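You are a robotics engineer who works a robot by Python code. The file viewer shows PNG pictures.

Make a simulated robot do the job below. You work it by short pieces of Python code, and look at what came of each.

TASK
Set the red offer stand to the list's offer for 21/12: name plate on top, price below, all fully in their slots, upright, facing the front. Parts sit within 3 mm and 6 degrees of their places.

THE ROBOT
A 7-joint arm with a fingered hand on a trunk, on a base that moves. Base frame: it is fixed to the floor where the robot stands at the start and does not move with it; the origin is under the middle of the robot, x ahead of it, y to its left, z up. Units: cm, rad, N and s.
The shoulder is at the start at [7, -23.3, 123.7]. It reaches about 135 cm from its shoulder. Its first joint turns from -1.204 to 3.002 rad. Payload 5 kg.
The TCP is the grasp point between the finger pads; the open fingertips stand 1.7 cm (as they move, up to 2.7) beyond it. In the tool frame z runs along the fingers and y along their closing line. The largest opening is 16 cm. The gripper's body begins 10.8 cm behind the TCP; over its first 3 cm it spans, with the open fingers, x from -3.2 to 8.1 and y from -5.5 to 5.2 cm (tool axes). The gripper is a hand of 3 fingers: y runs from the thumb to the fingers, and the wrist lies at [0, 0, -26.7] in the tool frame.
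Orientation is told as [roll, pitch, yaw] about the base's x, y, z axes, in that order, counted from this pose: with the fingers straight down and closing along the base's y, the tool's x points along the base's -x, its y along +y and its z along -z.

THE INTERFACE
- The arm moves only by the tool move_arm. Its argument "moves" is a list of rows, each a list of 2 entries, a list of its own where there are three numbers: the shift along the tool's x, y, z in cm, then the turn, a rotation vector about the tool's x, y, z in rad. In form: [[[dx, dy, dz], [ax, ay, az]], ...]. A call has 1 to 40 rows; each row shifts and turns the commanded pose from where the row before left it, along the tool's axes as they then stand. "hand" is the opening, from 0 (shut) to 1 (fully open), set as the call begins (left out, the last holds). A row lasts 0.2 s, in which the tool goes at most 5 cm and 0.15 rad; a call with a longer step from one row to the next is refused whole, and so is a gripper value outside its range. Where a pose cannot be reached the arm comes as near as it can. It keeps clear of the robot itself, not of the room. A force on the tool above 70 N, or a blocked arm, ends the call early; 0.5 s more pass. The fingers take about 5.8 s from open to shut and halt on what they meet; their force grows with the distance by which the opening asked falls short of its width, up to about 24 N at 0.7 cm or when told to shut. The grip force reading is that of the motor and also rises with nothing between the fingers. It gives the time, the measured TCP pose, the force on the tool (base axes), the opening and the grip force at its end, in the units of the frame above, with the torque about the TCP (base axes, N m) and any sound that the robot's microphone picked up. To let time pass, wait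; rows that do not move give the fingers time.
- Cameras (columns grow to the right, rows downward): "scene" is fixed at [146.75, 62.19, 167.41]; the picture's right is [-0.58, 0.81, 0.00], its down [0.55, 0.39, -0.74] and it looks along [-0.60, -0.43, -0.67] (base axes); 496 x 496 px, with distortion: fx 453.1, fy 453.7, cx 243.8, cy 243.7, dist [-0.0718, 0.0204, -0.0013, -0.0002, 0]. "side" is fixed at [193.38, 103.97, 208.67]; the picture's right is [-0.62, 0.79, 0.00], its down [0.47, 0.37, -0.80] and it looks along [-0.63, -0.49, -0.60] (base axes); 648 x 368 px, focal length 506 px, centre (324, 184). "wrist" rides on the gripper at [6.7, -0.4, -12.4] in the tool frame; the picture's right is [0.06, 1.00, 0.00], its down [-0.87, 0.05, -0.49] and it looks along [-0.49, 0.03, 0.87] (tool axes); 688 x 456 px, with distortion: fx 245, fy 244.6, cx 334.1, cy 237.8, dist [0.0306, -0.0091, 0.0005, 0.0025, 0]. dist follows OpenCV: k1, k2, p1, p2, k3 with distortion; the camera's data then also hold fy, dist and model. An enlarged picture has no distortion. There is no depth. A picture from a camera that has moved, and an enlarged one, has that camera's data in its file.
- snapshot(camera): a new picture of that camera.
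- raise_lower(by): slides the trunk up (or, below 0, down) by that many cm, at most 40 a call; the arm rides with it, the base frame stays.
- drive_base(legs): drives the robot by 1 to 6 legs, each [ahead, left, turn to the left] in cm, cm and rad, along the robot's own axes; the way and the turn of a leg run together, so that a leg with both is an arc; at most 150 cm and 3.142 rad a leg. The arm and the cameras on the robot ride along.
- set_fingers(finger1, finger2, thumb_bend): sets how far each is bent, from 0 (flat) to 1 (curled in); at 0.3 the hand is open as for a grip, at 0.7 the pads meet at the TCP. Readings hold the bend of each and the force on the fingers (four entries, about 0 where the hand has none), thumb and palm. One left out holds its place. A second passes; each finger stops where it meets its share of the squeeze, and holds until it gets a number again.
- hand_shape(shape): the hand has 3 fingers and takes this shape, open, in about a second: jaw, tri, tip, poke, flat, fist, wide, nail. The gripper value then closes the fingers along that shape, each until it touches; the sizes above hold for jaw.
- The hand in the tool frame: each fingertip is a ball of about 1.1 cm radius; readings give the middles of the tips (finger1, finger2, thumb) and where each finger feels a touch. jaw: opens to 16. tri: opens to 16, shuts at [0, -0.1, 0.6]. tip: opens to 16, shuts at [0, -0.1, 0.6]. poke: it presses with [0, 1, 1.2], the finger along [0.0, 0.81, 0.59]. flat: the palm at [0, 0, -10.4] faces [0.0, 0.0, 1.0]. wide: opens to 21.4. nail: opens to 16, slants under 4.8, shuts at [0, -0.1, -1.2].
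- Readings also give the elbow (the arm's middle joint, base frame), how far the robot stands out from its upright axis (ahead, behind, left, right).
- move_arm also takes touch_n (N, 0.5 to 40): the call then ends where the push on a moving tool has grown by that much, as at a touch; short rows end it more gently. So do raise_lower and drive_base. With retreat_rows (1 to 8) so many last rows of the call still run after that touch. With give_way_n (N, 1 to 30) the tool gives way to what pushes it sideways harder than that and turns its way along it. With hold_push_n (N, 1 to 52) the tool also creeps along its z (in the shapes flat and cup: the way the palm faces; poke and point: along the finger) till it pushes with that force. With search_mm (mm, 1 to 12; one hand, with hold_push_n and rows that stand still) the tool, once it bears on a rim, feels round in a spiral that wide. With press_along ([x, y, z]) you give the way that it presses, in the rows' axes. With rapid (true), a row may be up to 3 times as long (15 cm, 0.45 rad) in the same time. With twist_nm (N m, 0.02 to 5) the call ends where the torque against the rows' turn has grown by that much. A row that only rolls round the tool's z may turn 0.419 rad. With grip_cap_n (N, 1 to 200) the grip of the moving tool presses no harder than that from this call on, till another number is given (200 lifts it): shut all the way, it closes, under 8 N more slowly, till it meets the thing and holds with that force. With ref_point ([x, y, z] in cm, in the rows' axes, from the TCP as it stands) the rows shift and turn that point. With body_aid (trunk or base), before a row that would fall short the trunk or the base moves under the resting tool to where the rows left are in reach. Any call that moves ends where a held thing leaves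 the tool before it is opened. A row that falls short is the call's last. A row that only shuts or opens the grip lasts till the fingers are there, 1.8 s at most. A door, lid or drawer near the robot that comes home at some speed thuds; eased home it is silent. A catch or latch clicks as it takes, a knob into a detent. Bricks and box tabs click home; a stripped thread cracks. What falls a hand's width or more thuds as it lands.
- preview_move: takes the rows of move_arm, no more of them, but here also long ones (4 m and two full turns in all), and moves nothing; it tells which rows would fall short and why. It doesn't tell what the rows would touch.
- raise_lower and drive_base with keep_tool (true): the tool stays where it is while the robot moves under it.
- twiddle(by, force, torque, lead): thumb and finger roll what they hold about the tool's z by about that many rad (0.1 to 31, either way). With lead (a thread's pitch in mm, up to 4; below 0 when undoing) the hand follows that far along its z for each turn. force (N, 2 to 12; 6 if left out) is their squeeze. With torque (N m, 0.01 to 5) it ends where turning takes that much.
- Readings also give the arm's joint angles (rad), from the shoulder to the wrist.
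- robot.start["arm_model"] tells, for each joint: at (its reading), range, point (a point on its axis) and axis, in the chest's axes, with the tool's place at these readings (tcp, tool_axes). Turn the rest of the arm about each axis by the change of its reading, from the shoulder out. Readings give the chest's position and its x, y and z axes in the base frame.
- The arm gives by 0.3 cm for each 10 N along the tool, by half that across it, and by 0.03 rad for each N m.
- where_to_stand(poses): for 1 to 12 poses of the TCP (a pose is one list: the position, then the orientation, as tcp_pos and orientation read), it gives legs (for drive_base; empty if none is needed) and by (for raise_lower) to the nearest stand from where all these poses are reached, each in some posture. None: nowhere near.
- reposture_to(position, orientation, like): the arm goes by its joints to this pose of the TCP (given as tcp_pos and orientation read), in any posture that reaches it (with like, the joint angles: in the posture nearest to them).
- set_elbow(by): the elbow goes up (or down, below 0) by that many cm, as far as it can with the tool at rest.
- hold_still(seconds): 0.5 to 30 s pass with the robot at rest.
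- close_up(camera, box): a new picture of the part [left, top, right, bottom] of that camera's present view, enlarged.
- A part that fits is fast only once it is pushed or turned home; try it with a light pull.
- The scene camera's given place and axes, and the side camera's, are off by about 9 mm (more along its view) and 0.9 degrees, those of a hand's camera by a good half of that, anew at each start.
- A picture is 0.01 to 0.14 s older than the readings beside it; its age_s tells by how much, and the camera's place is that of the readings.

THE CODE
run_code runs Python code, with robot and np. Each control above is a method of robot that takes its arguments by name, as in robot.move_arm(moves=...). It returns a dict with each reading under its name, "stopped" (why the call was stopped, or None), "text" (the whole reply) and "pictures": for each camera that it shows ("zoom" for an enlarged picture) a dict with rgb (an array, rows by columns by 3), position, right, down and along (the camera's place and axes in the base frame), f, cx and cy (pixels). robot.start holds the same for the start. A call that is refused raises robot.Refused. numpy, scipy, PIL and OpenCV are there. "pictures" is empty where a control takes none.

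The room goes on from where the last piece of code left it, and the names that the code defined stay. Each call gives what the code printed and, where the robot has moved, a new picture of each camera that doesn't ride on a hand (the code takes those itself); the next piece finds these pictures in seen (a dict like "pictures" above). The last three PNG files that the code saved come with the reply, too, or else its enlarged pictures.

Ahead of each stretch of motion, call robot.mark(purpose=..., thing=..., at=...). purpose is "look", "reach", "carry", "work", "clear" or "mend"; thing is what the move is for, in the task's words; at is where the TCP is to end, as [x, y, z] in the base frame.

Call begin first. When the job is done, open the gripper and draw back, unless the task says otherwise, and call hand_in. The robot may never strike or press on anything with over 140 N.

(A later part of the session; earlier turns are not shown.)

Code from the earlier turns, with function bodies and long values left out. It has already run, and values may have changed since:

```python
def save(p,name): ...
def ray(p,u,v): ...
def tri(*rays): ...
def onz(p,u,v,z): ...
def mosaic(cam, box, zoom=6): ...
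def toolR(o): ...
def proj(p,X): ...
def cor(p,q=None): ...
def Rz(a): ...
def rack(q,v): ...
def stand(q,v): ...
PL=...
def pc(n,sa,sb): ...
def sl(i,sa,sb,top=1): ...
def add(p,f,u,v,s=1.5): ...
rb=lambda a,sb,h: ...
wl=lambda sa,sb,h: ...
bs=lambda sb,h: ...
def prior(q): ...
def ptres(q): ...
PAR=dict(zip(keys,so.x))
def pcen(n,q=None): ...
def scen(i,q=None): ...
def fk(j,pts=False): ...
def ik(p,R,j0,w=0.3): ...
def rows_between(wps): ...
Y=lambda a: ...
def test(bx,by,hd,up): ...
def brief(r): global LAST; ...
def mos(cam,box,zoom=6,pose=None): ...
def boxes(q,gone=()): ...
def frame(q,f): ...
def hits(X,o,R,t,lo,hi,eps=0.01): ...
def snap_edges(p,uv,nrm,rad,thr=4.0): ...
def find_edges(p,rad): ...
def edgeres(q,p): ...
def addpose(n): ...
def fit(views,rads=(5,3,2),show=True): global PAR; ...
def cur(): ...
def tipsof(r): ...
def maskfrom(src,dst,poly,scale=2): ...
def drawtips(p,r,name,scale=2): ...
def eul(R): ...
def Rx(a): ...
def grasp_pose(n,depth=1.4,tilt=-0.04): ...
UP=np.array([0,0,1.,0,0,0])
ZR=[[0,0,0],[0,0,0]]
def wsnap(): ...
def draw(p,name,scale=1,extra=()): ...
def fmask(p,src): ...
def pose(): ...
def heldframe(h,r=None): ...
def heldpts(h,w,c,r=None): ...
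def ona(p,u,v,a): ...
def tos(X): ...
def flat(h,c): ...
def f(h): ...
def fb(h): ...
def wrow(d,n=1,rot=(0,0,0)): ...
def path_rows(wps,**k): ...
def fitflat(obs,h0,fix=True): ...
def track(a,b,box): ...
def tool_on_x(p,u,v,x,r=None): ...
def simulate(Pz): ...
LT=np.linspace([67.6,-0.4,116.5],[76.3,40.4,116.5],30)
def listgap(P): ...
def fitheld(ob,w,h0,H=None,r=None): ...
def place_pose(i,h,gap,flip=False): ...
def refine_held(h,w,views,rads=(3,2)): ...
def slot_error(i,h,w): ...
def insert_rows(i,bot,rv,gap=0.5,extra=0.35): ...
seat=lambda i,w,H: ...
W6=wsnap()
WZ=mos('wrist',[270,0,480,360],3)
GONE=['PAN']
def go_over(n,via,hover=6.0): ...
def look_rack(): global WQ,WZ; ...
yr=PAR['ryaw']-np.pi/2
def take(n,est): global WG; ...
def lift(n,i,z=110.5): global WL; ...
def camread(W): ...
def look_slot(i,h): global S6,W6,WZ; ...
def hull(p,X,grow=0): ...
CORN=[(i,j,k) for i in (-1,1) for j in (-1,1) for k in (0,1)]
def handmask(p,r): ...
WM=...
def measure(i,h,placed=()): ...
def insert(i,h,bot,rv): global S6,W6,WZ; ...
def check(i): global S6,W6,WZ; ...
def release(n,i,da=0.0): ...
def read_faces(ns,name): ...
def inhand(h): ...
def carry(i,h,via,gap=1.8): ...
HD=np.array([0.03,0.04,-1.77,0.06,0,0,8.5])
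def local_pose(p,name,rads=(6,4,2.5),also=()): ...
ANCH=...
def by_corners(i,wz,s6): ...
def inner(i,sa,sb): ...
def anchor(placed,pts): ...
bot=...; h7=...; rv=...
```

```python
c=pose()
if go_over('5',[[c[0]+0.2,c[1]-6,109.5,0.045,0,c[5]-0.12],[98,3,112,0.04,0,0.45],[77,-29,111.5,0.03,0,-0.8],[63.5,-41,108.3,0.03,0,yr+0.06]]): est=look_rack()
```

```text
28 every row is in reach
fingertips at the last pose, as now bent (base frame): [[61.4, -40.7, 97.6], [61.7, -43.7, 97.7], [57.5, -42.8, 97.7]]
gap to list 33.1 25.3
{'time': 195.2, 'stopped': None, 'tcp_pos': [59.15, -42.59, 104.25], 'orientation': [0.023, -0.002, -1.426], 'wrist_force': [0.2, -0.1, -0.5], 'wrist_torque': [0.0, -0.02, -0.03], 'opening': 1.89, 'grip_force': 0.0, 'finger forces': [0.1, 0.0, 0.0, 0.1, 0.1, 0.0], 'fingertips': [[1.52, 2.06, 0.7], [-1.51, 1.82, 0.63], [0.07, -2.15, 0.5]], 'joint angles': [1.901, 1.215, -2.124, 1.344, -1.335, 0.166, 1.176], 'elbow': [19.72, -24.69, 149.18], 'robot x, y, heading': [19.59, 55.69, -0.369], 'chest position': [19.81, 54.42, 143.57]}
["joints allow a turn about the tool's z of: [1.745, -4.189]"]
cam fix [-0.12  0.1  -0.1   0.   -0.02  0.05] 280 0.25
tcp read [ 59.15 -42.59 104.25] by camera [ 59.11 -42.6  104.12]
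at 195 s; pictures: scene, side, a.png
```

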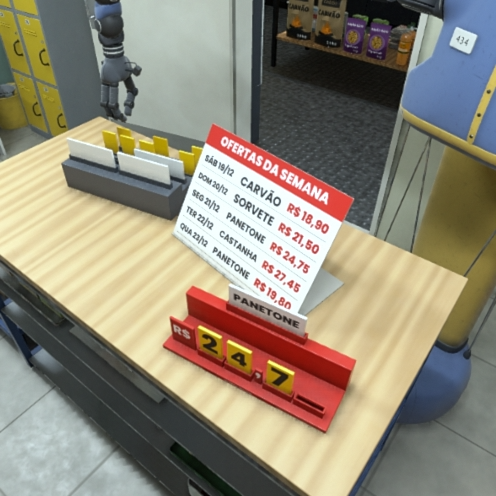

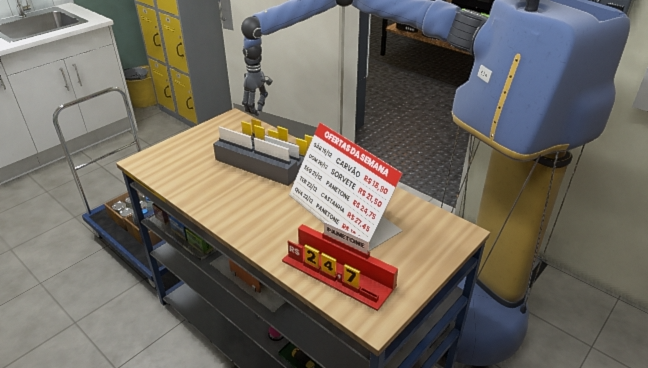

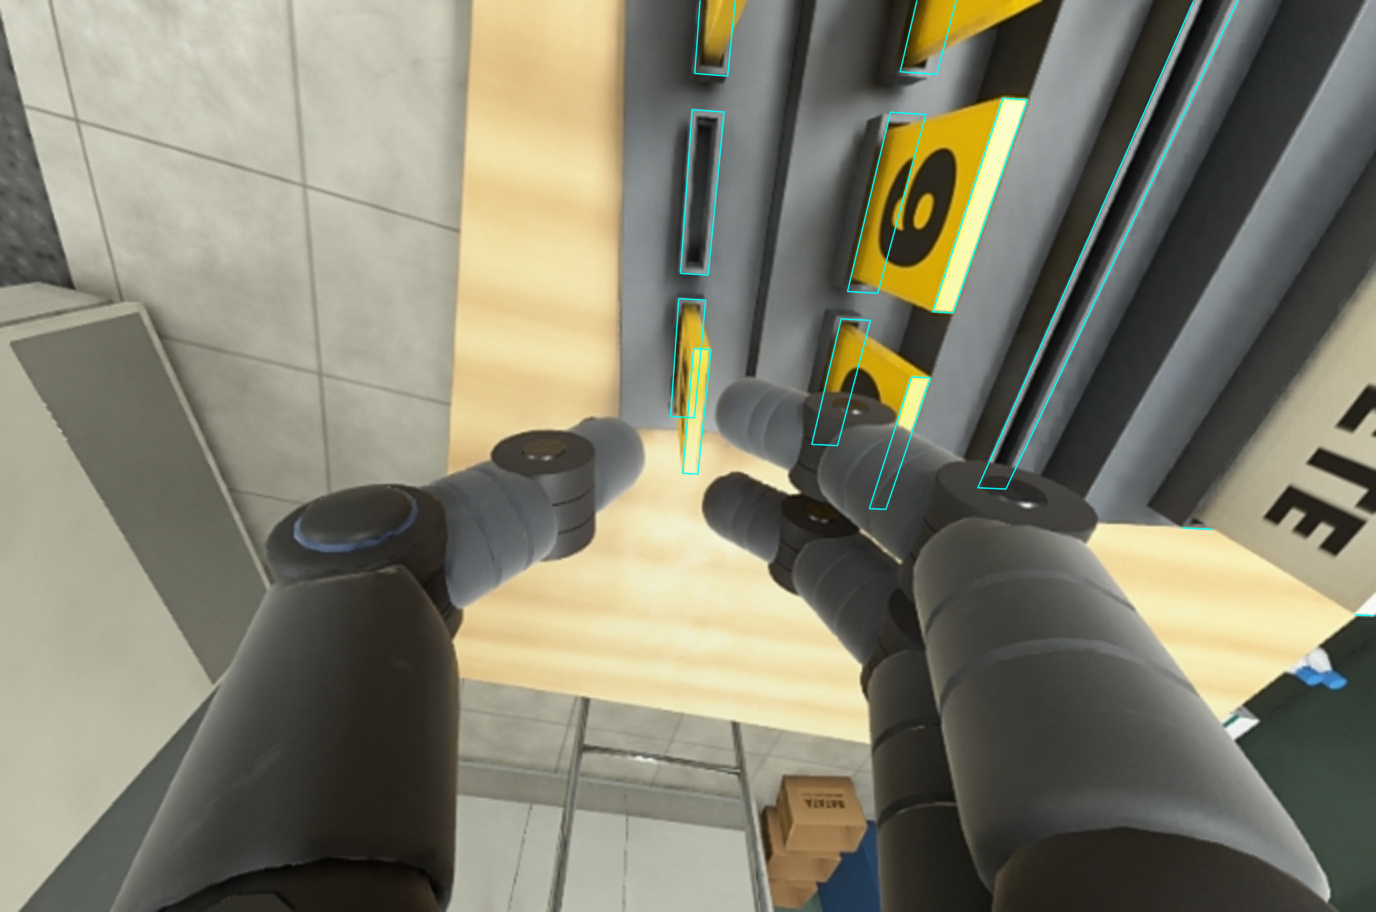

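```python
def take(n,est):
    g=grasp_pose(n,2.2,-0.03)
    rows,Pz=path_rows([g+UP*4.8,g],vmax=1.0,acc=0.4,start=(est+pose())/2)
    r=robot.move_arm(moves=rows);brief(r)
    if r['stopped'] or max(r['finger forces'])>0.4 or np.linalg.norm(pose()[:2]-g[:2])>0.35: print('CHECK',g);return False
    r=robot.move_arm(moves=[ZR],hand=0,grip_cap_n=18);brief(r)
    f=r['finger forces'];return f[0]>4 and f[1]>4 and f[4]>10
if take('5',est):
    lift('5',4);inhand(HD)
else: est=look_rack()
```

```text
{'time': 197.3, 'stopped': None, 'tcp_pos': [60.48, -42.91, 97.69], 'orientation': [0.03, 0.006, -1.425], 'wrist_force': [0.6, 0.4, 0.0], 'wrist_torque': [-0.02, -0.02, -0.04], 'opening': 1.89, 'grip_force': 0.0, 'finger forces': [0.1, 0.0, 0.0, 0.1, 0.0, 0.0], 'fingertips': [[1.52, 2.06, 0.7], [-1.51, 1.82, 0.63], [0.07, -2.15, 0.5]], 'joint angles': [1.808, 1.178, -2.152, 1.297, -1.218, 0.192, 1.185], 'elbow': [22.36, -24.7, 147.29], 'robot x, y, heading': [19.59, 55.69, -0.369], 'chest position': [19.73, 54.52, 143.38]}
["joints allow a turn about the tool's z of: [1.92, -4.189]"]
CHECK [ 60.06 -42.85  97.71   0.03   0.    -1.42]
cam fix [-0.14  0.04 -0.06  0.08  0.02 -0.05] 210 0.36
tcp read [ 60.48 -42.91  97.69] by camera [ 60.35 -42.83  97.69]
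at 197 s; pictures: scene, side, a.png
```

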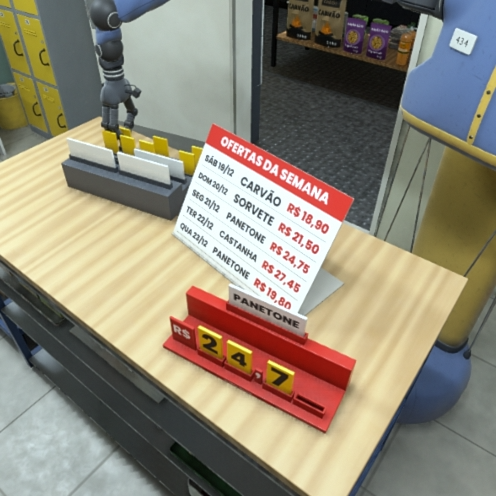

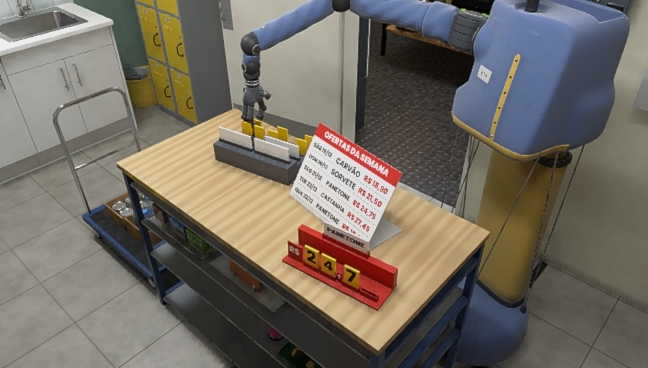

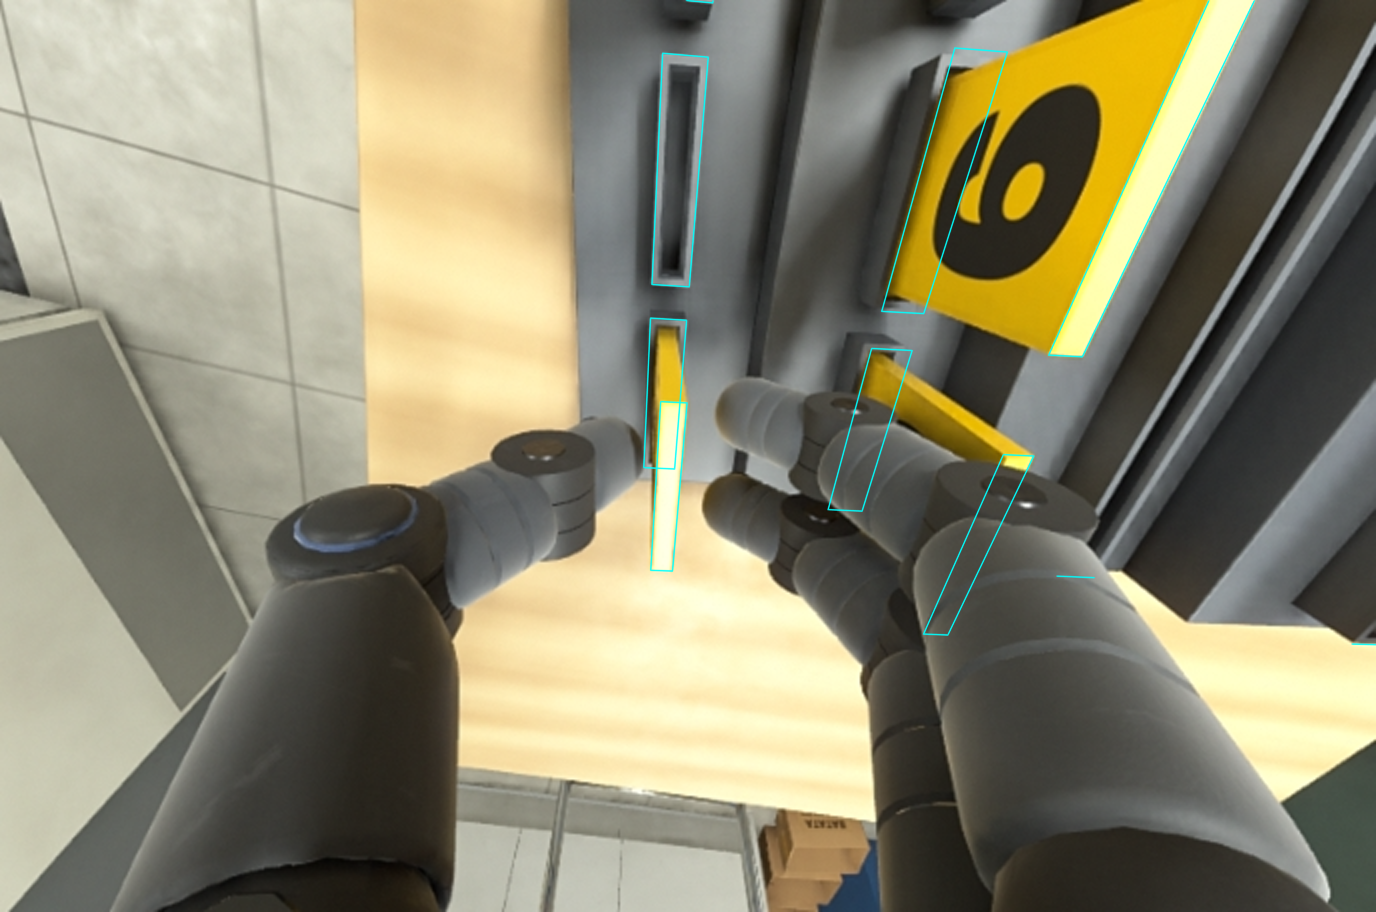

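```python
r=robot.move_arm(moves=[[[0,-0.27,0],[0,0,0]]]+[ZR]*5,hand=0,grip_cap_n=18);brief(r)
f=r['finger forces']
if f[0]>4 and f[1]>4 and f[4]>10:
    lift('5',4);inhand(HD)
```

```text
{'time': 198.8, 'stopped': None, 'tcp_pos': [60.09, -42.8, 97.73], 'orientation': [0.029, 0.004, -1.425], 'wrist_force': [-0.8, -0.2, 0.1], 'wrist_torque': [-0.01, -0.04, -0.05], 'opening': 0.36, 'grip_force': 18.0, 'finger forces': [7.7, 7.1, 0.1, 0.1, 14.5, 0.0], 'fingertips': [[1.56, 1.11, 0.68], [-1.52, 1.11, 0.54], [0.04, -1.22, 0.33]], 'joint angles': [1.81, 1.187, -2.149, 1.306, -1.218, 0.187, 1.187], 'elbow': [21.75, -24.92, 147.12], 'robot x, y, heading': [19.59, 55.69, -0.369], 'chest position': [19.72, 54.51, 143.38]}
['mean force: [0.07, -0.21, 0.09]', 'touch: [[1.42, 0.24, 0.58], [-1.47, 0.31, 0.5], [0.01, -0.25, 0.45]]', "joints allow a turn about the tool's z of: [1.92, -4.189]"]
{'time': 201.2, 'stopped': None, 'tcp_pos': [60.08, -42.68, 110.54], 'orientation': [0.031, 0.004, -1.426], 'wrist_force': [0.2, 0.0, 0.6], 'wrist_torque': [0.01, -0.02, 0.01], 'opening': 0.37, 'grip_force': 18.3, 'finger forces': [8.2, 7.3, 0.0, 0.0, 15.3, 0.0], 'fingertips': [[1.56, 1.11, 0.68], [-1.52, 1.11, 0.54], [0.04, -1.22, 0.33]], 'joint angles': [1.991, 1.201, -2.117, 1.325, -1.431, 0.192, 1.157], 'elbow': [20.09, -24.25, 151.33], 'robot x, y, heading': [19.59, 55.69, -0.369], 'chest position': [19.75, 54.43, 143.55]}
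['touch: [[1.5, 0.3, 0.46], [-1.48, 0.4, 0.48], [0.03, -0.3, 0.52]]', "joints allow a turn about the tool's z of: [1.745, -4.189]"]
at 201 s; pictures: scene, side, a.png, b.png
```

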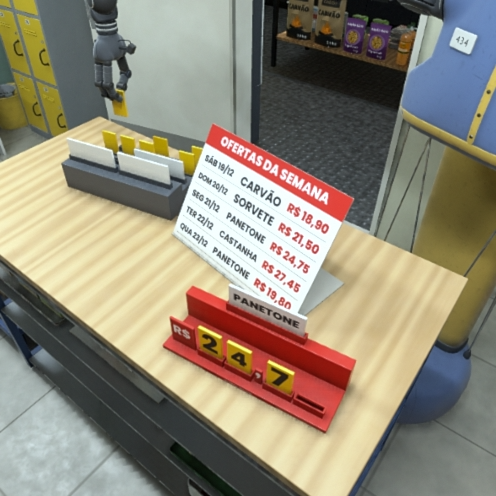

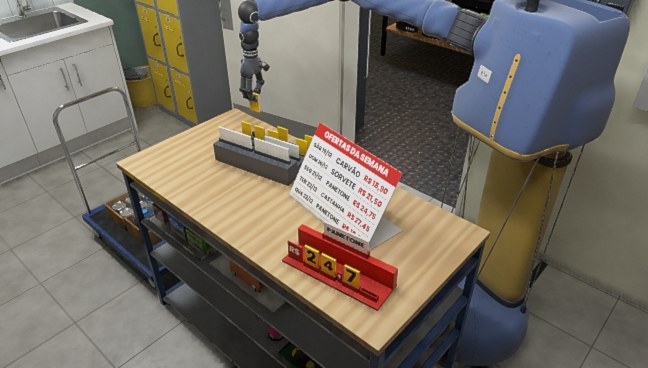

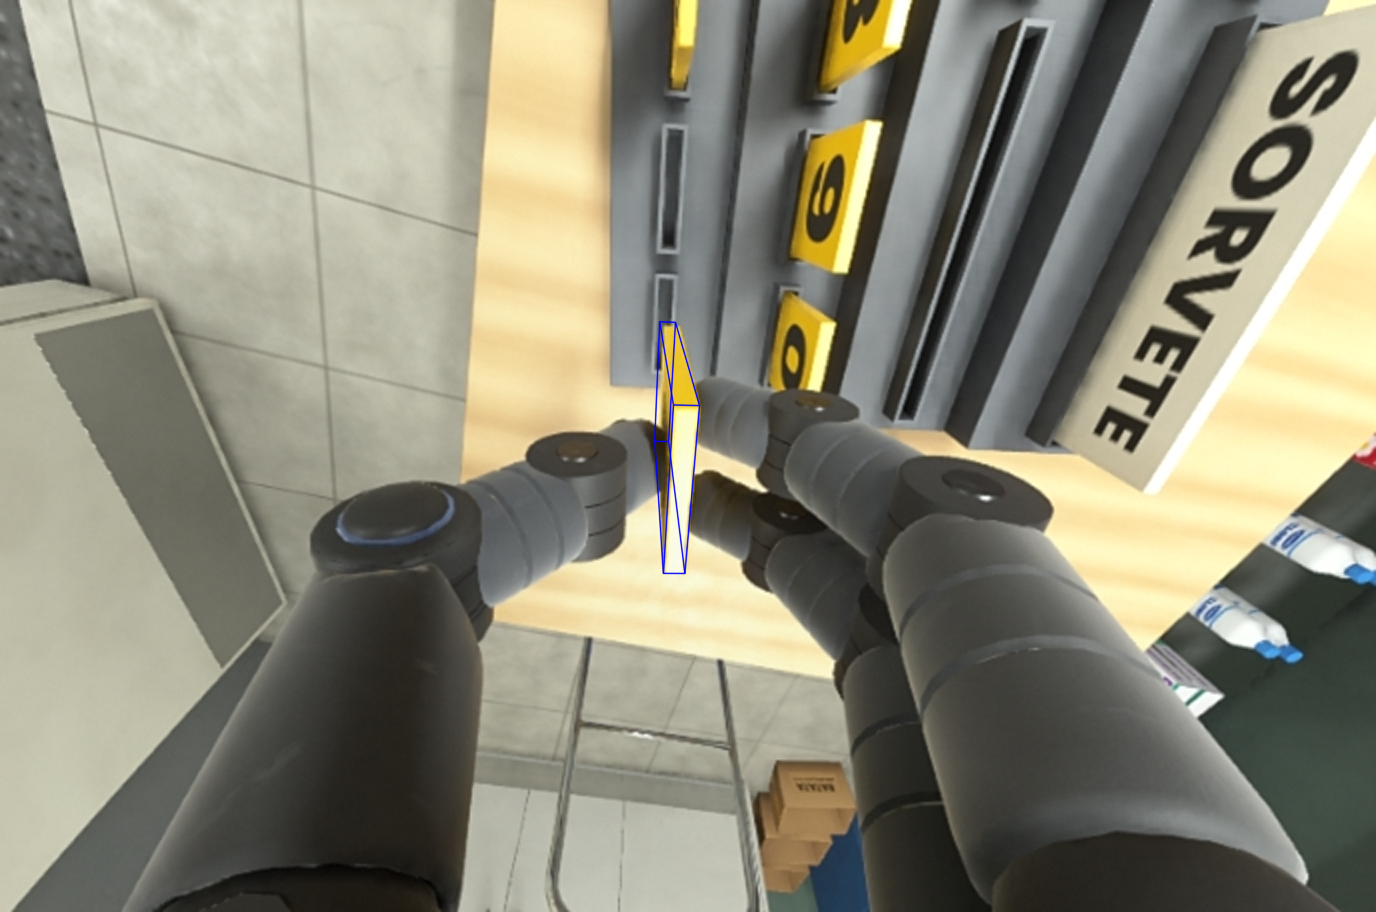

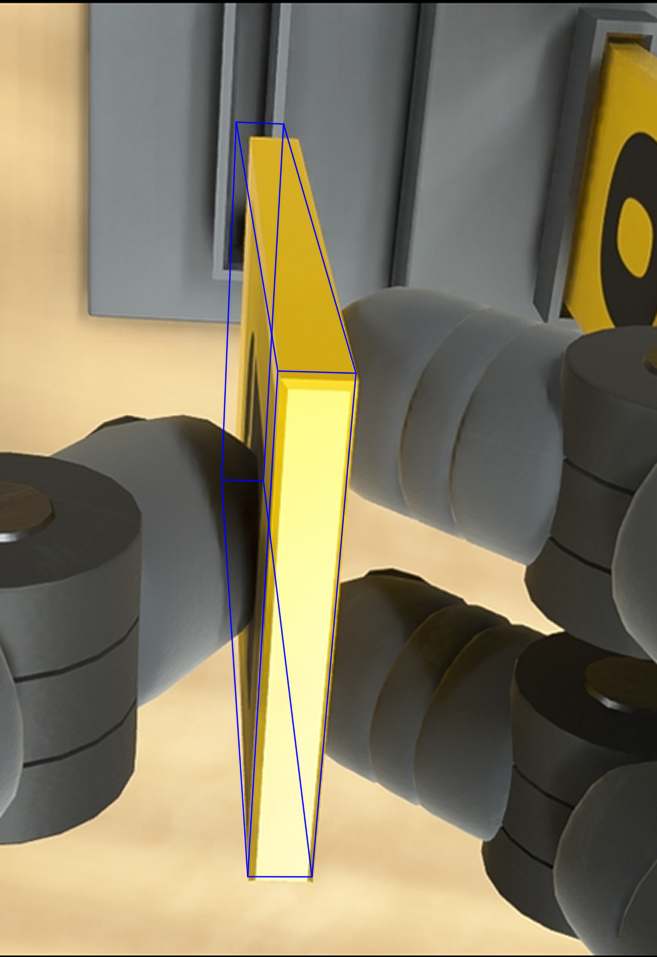

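```python
c=pose();HD[3]=0.04
if carry(4,HD,[[68,-38,114,c[3],0,c[5]+0.22],[79,-28,115.3,0.03,0,c[5]+0.6],[98,3,114,0.035,0,0.25],[105.5,27,113,0.04,0,0.98]]):
    look_slot(4,HD)
```

```text
[106.14  49.86 102.14   0.04   0.     1.63]
Traceback (most recent call last):
  File "code81", line 3, in <module>
    if carry(4,HD,[[68,-38,114,c[3],0,c[5]+0.22],[79,-28,115.3,0.03,0,c[5]+0.6],[98,3,114,0.035,0,0.25],[105.5,27,113,0.04,0,0.98]]):
       ~~~~~^^^^^^^^^^^^^^^^^^^^^^^^^^^^^^^^^^^^^^^^^^^^^^^^^^^^^^^^^^^^^^^^^^^^^^^^^^^^^^^^^^^^^^^^^^^^^^^^^^^^^^^^^^^^^^^^^^^^^^^^
  File "code66", line 9, in carry
    pv=robot.preview_move(moves=rows+[[[0,0,11],[0,0,0]]])['text'];print(len(rows),vm,pv)
       ~~~~~~~~~~~~~~~~~~^^^^^^^^^^^^^^^^^^^^^^^^^^^^^^^^^
Refused: the rows must be a list of 1 to 40 entries
at 201 s; pictures: none, as the robot has not moved
```

```python
def carry(i,h,via,gap=1.8):
    g=place_pose(i,h,gap);print(g)
    top=np.r_[g[:2],109,g[3:]]
    wps=via+[[g[0]-0.1,g[1]-4,111.3,g[3],g[4],g[5]-0.1],top]
    for vm in np.arange(3.0,4.7,0.1):
        rows,Pz=path_rows(wps,vmax=vm,wmax=vm*0.036,acc=0.7)
        if len(rows)<=39: break
    pv=robot.preview_move(moves=rows+[[[0,0,11],[0,0,0]]])['text'];print(len(rows),vm,pv)
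    gl=min(listgap(P) for j,P,e in simulate(Pz));gh=np.linalg.norm(Pz[:,None,:2]-LT[None,:,:2],axis=2).min()
    cl=min([p[2]-6.8-pcen(n)[2] for p in Pz[1:] for n in PL if n not in GONE and abs((Rz(PAR['ryaw']).T@(p[:3]-pcen(n)))[0])<3.5 and abs((Rz(PAR['ryaw']).T@(p[:3]-pcen(n)))[1])<12])
    print('gaps',gl.round(1),gh.round(1),round(cl,1))
    if not(pv.startswith('every') and gl>12 and gh>13 and cl>1.8): return False
    r=robot.move_arm(moves=rows);brief(r)
    if r['stopped'] or np.linalg.norm(pose()[:3]-top[:3])>0.8: return False
    rows,Pz=path_rows([g+UP*4.5,g],vmax=1.6,acc=0.5)
    r=robot.move_arm(moves=rows);brief(r);return not r['stopped']
HD[0]=0.15
carry(4,HD,[[68,-38,114,c[3],0,c[5]+0.22],[79,-28,115.3,0.03,0,c[5]+0.6],[98,3,114,0.035,0,0.25],[105.5,27,113,0.04,0,0.98]])
HD[0]=0.0
look_slot(4,HD)
```

```text
[106.14  49.98 102.14   0.04   0.     1.63]
39 3.2 every row is in reach
fingertips at the last pose, as now bent (base frame): [[104.8, 48.2, 97.2], [104.7, 51.2, 97.1], [107.1, 49.8, 97.3]]
gaps 35.6 25.5 3.0
{'time': 210.0, 'stopped': None, 'tcp_pos': [106.28, 49.66, 108.99], 'orientation': [0.038, 0.004, 1.626], 'wrist_force': [-0.2, -0.3, -0.1], 'wrist_torque': [-0.01, 0.0, 0.01], 'opening': 0.35, 'grip_force': 17.7, 'finger forces': [7.9, 7.9, 0.0, 0.0, 15.9, 0.0], 'fingertips': [[1.56, 1.11, 0.68], [-1.52, 1.11, 0.54], [0.04, -1.22, 0.33]], 'joint angles': [1.901, -0.23, -2.159, 1.141, -1.107, 0.583, -0.592], 'elbow': [71.86, 27.4, 158.97], 'robot x, y, heading': [19.59, 55.69, -0.369], 'chest position': [20.45, 55.28, 143.54]}
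['touch: [[1.51, 0.28, 0.56], [-1.47, 0.32, 0.46], [-0.05, -0.24, 0.5]]', "joints allow a turn about the tool's z of: [3.665, -1.745]"]
{'time': 211.7, 'stopped': None, 'tcp_pos': [106.18, 50.28, 101.87], 'orientation': [0.044, -0.004, 1.626], 'wrist_force': [0.0, -0.1, -1.0], 'wrist_torque': [-0.04, 0.01, -0.01], 'opening': 0.35, 'grip_force': 18.0, 'finger forces': [8.0, 8.0, 0.0, 0.0, 16.1, 0.0], 'fingertips': [[1.56, 1.11, 0.68], [-1.52, 1.11, 0.54], [0.04, -1.22, 0.33]], 'joint angles': [1.792, -0.236, -2.149, 1.1, -1.11, 0.501, -0.616], 'elbow': [73.15, 27.53, 153.29], 'robot x, y, heading': [19.59, 55.69, -0.369], 'chest position': [20.48, 55.28, 143.57]}
['touch: [[1.43, 0.3, 0.46], [-1.47, 0.27, 0.46], [-0.06, -0.32, 0.46]]', "joints allow a turn about the tool's z of: [3.84, -1.92]"]
at 212 s; pictures: scene, side, a.png, b.png
```

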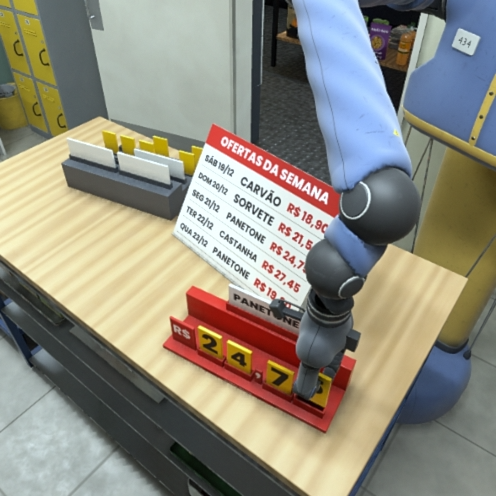

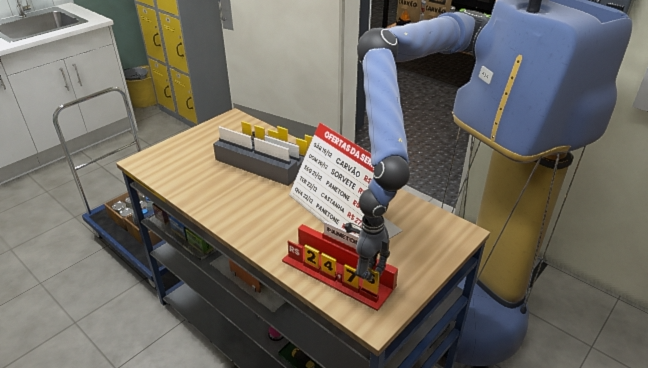

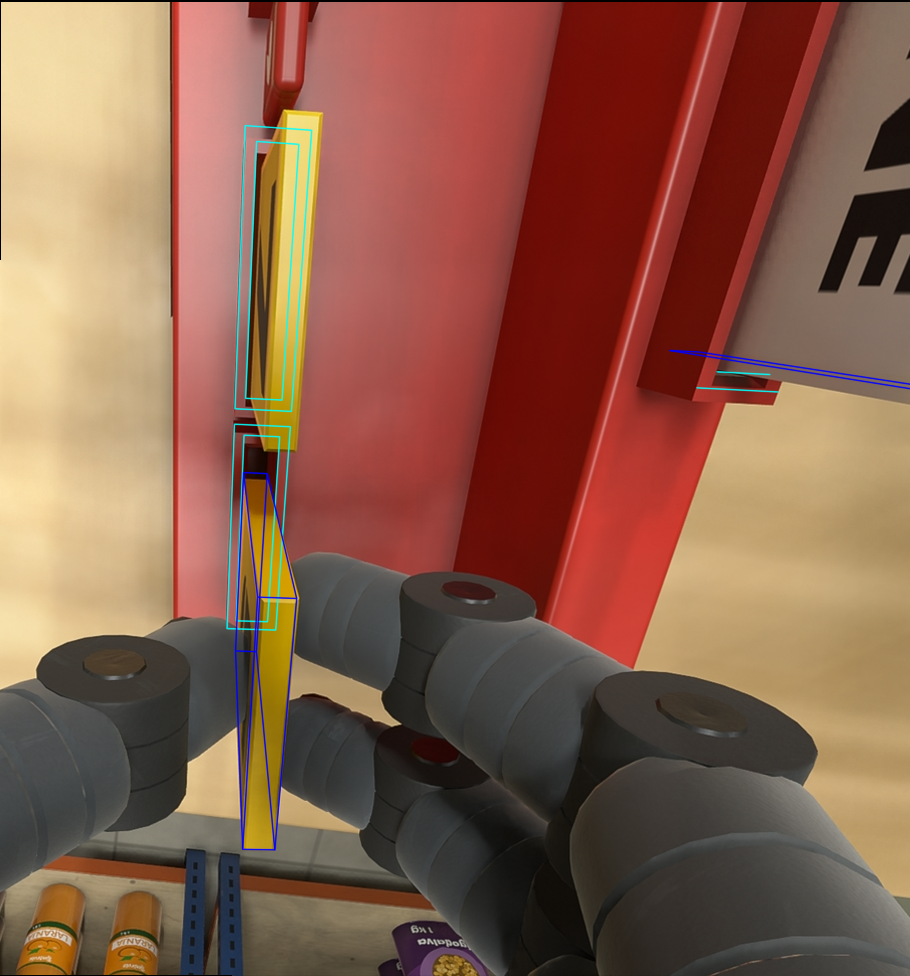

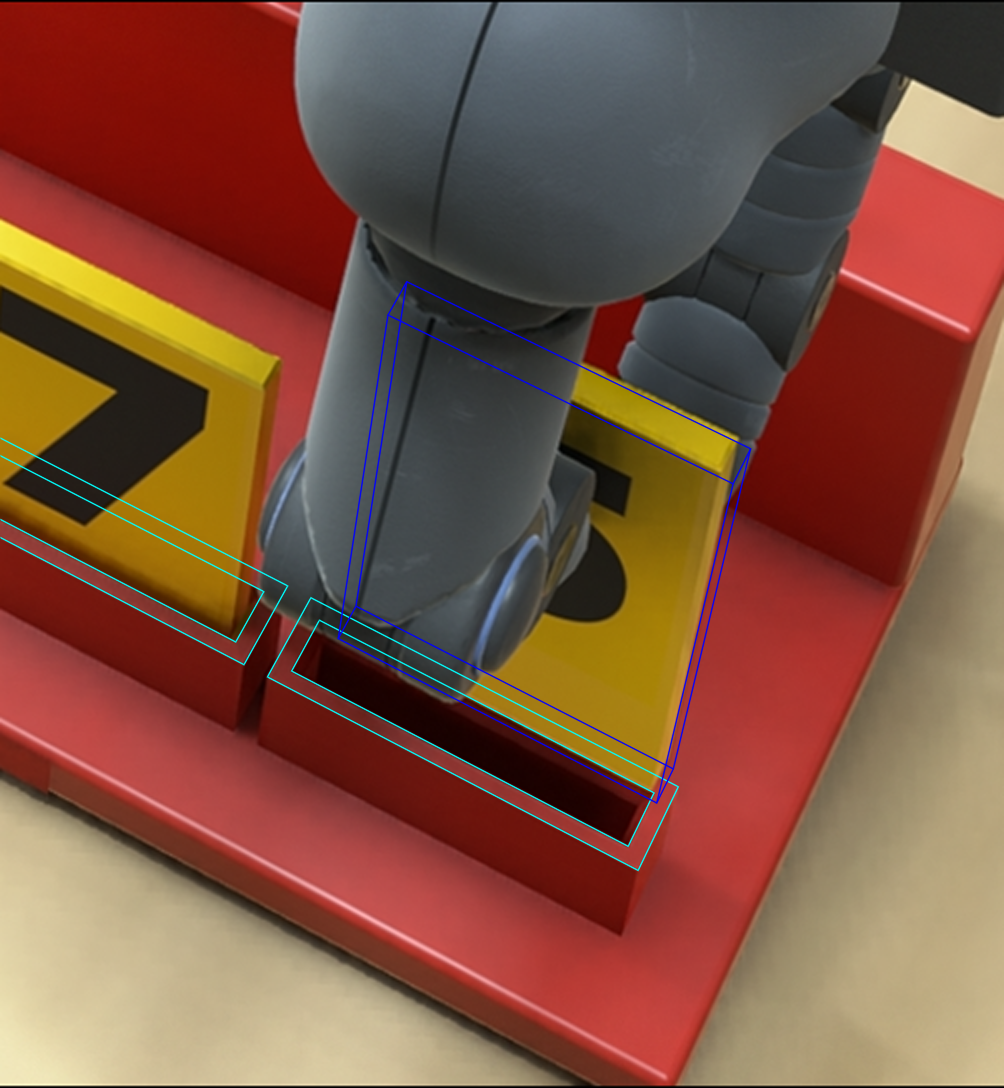

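```python
anchor((3,),[(inner(3,1,-1),(257,153)),(inner(4,1,-1),(245,444)),(sl(0,1,1)(PAR),(694,401)),(sl(0,-1,1)(PAR),(774,405)),(sl(0,1,1,0)(PAR),(637,386))])
h5,bot,rv=by_corners(4,[(258,598),(297,599),(244,849),(276,850),(245,478),(268,479)],[(722,474),(739,442),(651,792),(667,760)])
```

```text
anchor [ 0.05 -0.22  0.02] [ 0.13  0.28 -0.43 -0.76 -0.84 -0.13  0.47 -0.11  0.63  0.54  0.17 -0.72  0.05]
cam fix [ 0.02 -0.22  0.02  0.02 -0.01  0.04] 94 0.23
[0.202, -0.107, -1.769, 0.041, -0.008, -0.014, 8.501] [ 0.64 -0.24  0.42  0.08 -0.08  0.46 -0.11 -0.06 -1.14 -0.49 -0.47 -0.47 -0.37  1.61 -0.09 -0.52  0.39  0.24  0.74 -1.22  0.1 ]
held [0.237, -0.115, -1.801, 0.043, -0.013, -0.006, 8.501] 189 0.28
bottom - slot (stand axes) [0.22 0.35 1.56] turn needed [-0.0174, -0.0008, 0.0084]
at 212 s; pictures: a.png, b.png
```

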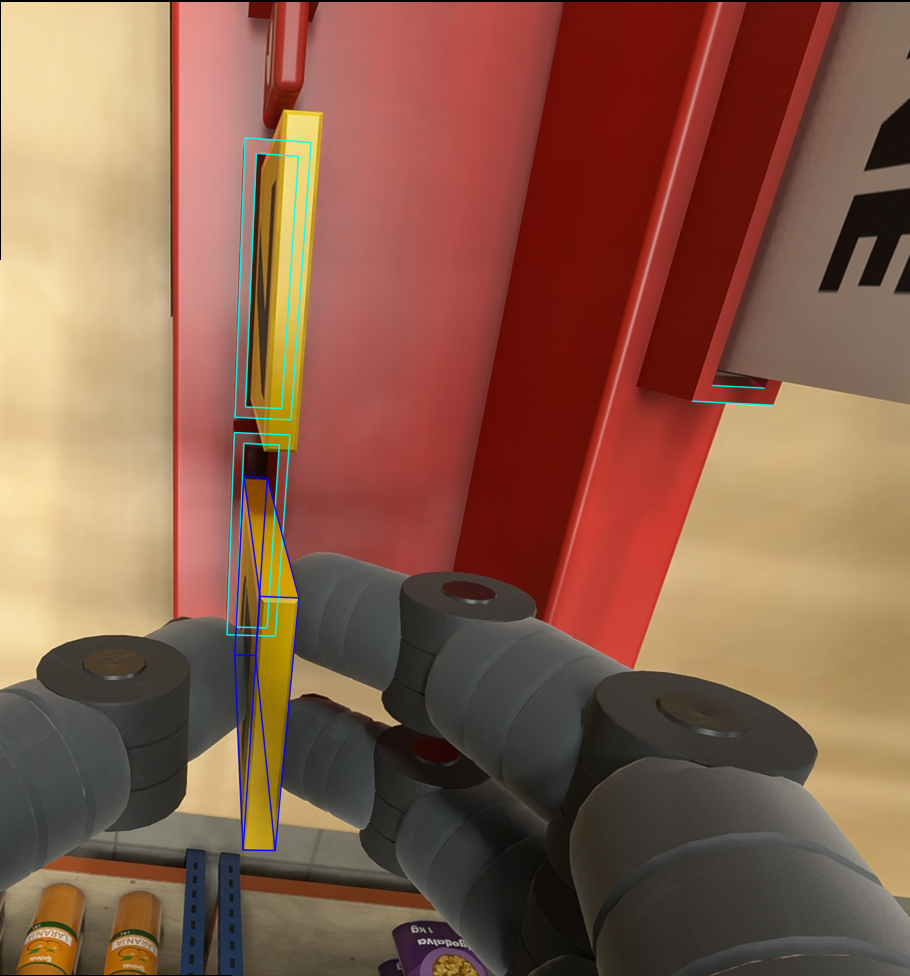

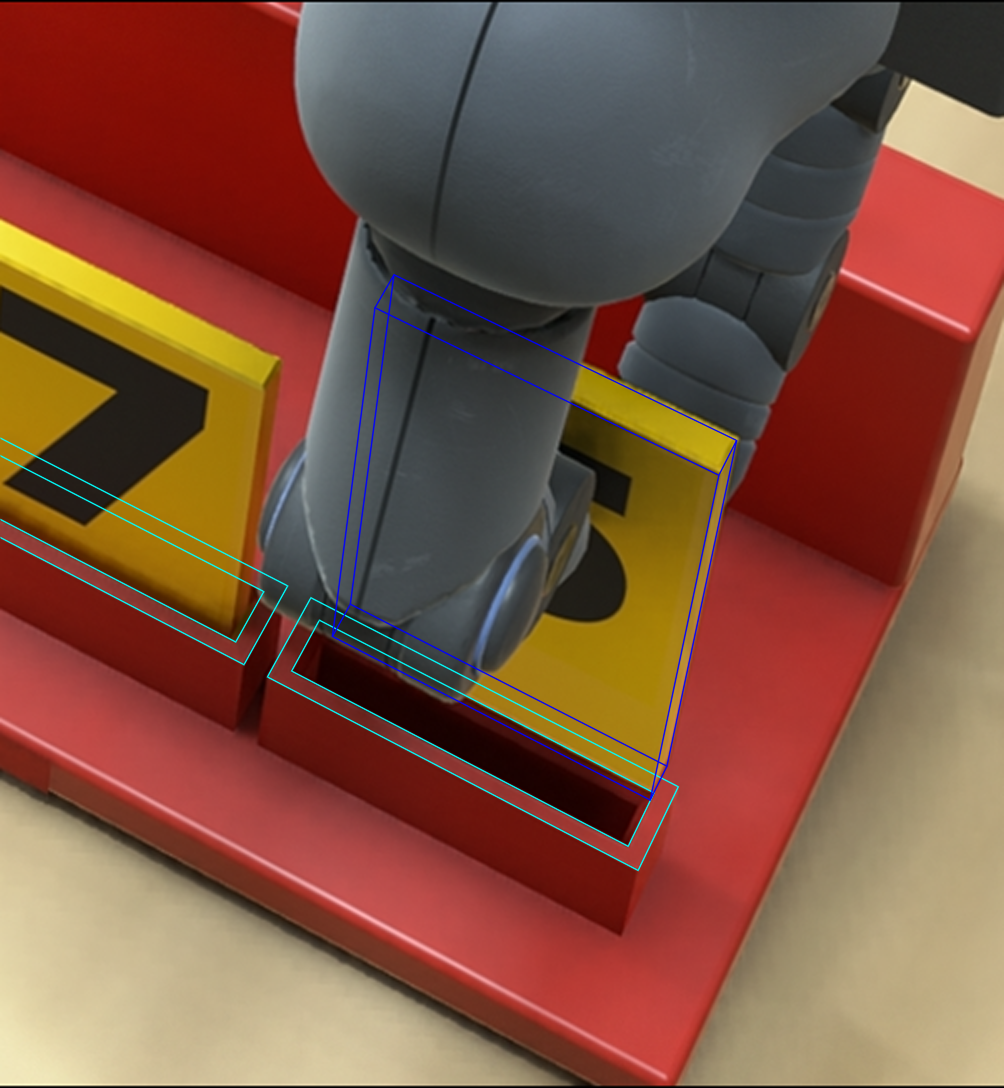

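```python
insert(4,h5,bot+Rz(PAR['syaw'])@[0.04,0,0],rv*0.8)
```

```text
expect z 98.33912490755696
{'time': 215.3, 'stopped': "stopped in row 15: the force on the tool changed by as much as was asked; the commanded pose now lies on the row's line, as far along as the tool got", 'tcp_pos': [105.86, 49.86, 98.34], 'orientation': [0.045, 0.015, 1.634], 'wrist_force': [0.2, 0.6, 0.3], 'wrist_torque': [0.04, -0.01, 0.02], 'opening': 0.35, 'grip_force': 17.9, 'finger forces': [7.9, 8.6, 0.0, 0.0, 16.7, 0.1], 'fingertips': [[1.56, 1.11, 0.68], [-1.47, 1.15, 0.52], [0.04, -1.22, 0.33]], 'joint angles': [1.728, -0.234, -2.122, 1.073, -1.15, 0.428, -0.66], 'elbow': [73.66, 27.32, 150.22], 'robot x, y, heading': [19.59, 55.69, -0.369], 'chest position': [20.37, 55.31, 143.36]}
['touch: [[1.46, 0.36, 0.45], [-1.57, 0.33, 0.48], [0.01, -0.24, 0.46]]', "joints allow a turn about the tool's z of: [3.84, -2.618]", "stopped in row 15: the force on the tool changed by as much as was asked; the commanded pose now lies on the row's line, as far along as the tool got"]
cam fix [-0.15 -0.33  0.17 -0.03  0.01 -0.04] 56 0.32
at 215 s; pictures: scene, side, a.png, b.png
```

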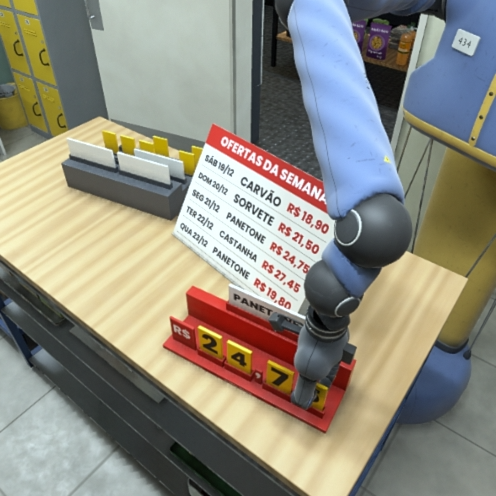

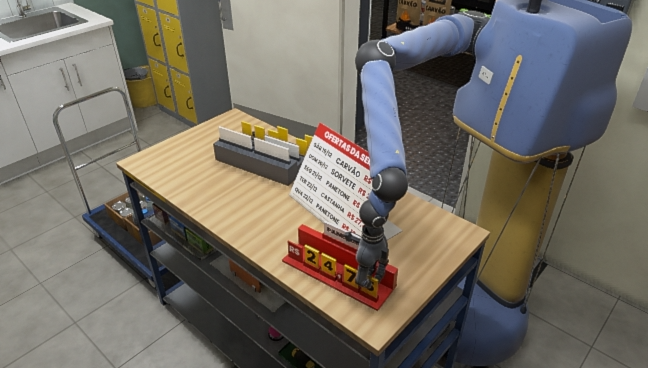

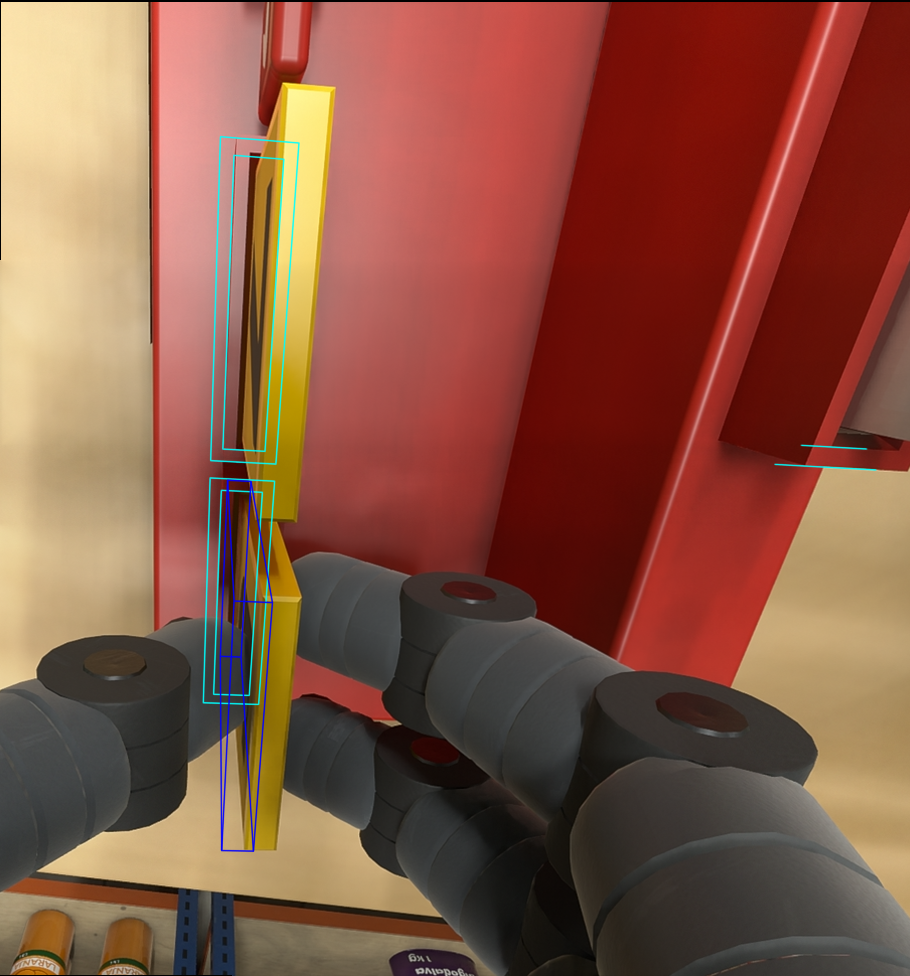

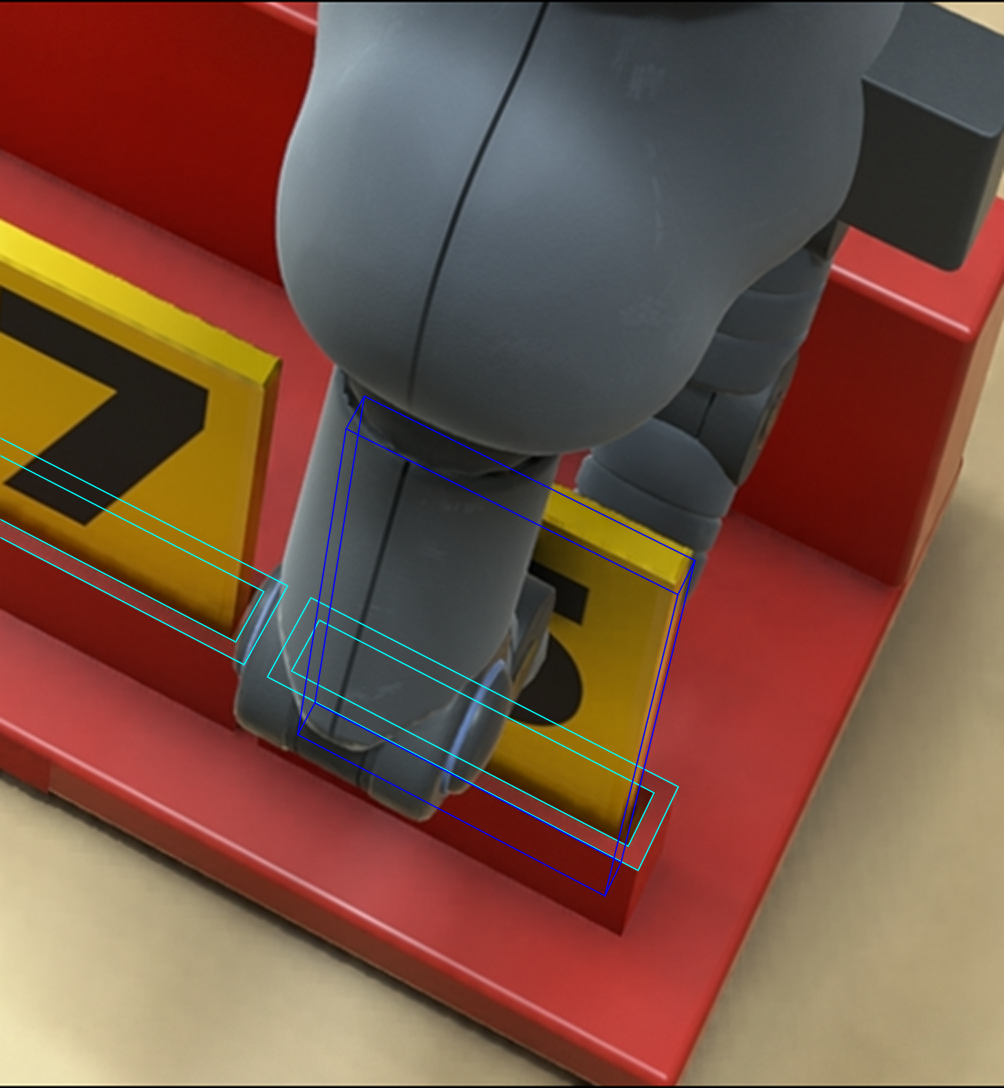

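```python
c=pose();end=np.r_[c[0]-6,c[1]+6,124,0,0,c[5]]
robot.mark(purpose='clear',thing='price digit 5',at=[float(v) for v in end[:3]])
brief(robot.move_arm(moves=[ZR],hand=0.115))
g=pose();g[2]=106
rows,Pz=path_rows([g],vmax=2,acc=0.6);brief(robot.move_arm(moves=rows))
check(4)
```

```text
{'time': 216.6, 'stopped': None, 'tcp_pos': [105.85, 49.84, 98.3], 'orientation': [0.045, 0.015, 1.634], 'wrist_force': [0.0, 0.6, -0.2], 'wrist_torque': [0.01, 0.0, 0.02], 'opening': 1.91, 'grip_force': 0.1, 'finger forces': [0.0, 0.1, 0.1, 0.0, 0.0, 0.0], 'fingertips': [[1.47, 1.9, 0.65], [-1.49, 1.91, 0.56], [0.0, -2.01, 0.46]], 'joint angles': [1.726, -0.234, -2.122, 1.072, -1.15, 0.428, -0.66], 'elbow': [73.43, 27.03, 150.18], 'robot x, y, heading': [19.59, 55.69, -0.369], 'chest position': [20.35, 55.31, 143.37]}
['mean force: [0.05, 0.35, 0.55]', "joints allow a turn about the tool's z of: [3.84, -2.618]"]
{'time': 218.6, 'stopped': None, 'tcp_pos': [105.65, 49.93, 106.04], 'orientation': [0.042, 0.012, 1.636], 'wrist_force': [0.2, -0.1, -0.4], 'wrist_torque': [0.03, -0.02, 0.0], 'opening': 1.95, 'grip_force': 0.0, 'finger forces': [0.0, 0.0, 0.0, 0.0, 0.1, 0.1], 'fingertips': [[1.47, 1.9, 0.65], [-1.54, 1.97, 0.56], [0.0, -2.01, 0.46]], 'joint angles': [1.817, -0.213, -2.07, 1.115, -1.208, 0.473, -0.66], 'elbow': [72.77, 26.42, 154.86], 'robot x, y, heading': [19.59, 55.69, -0.369], 'chest position': [20.34, 55.31, 143.37]}
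["joints allow a turn about the tool's z of: [3.665, -2.269]"]
cam fix [ 0.26 -0.2   0.11 -0.04 -0.    0.04] 105 0.39
at 219 s; pictures: scene, side, a.png, b.png
```

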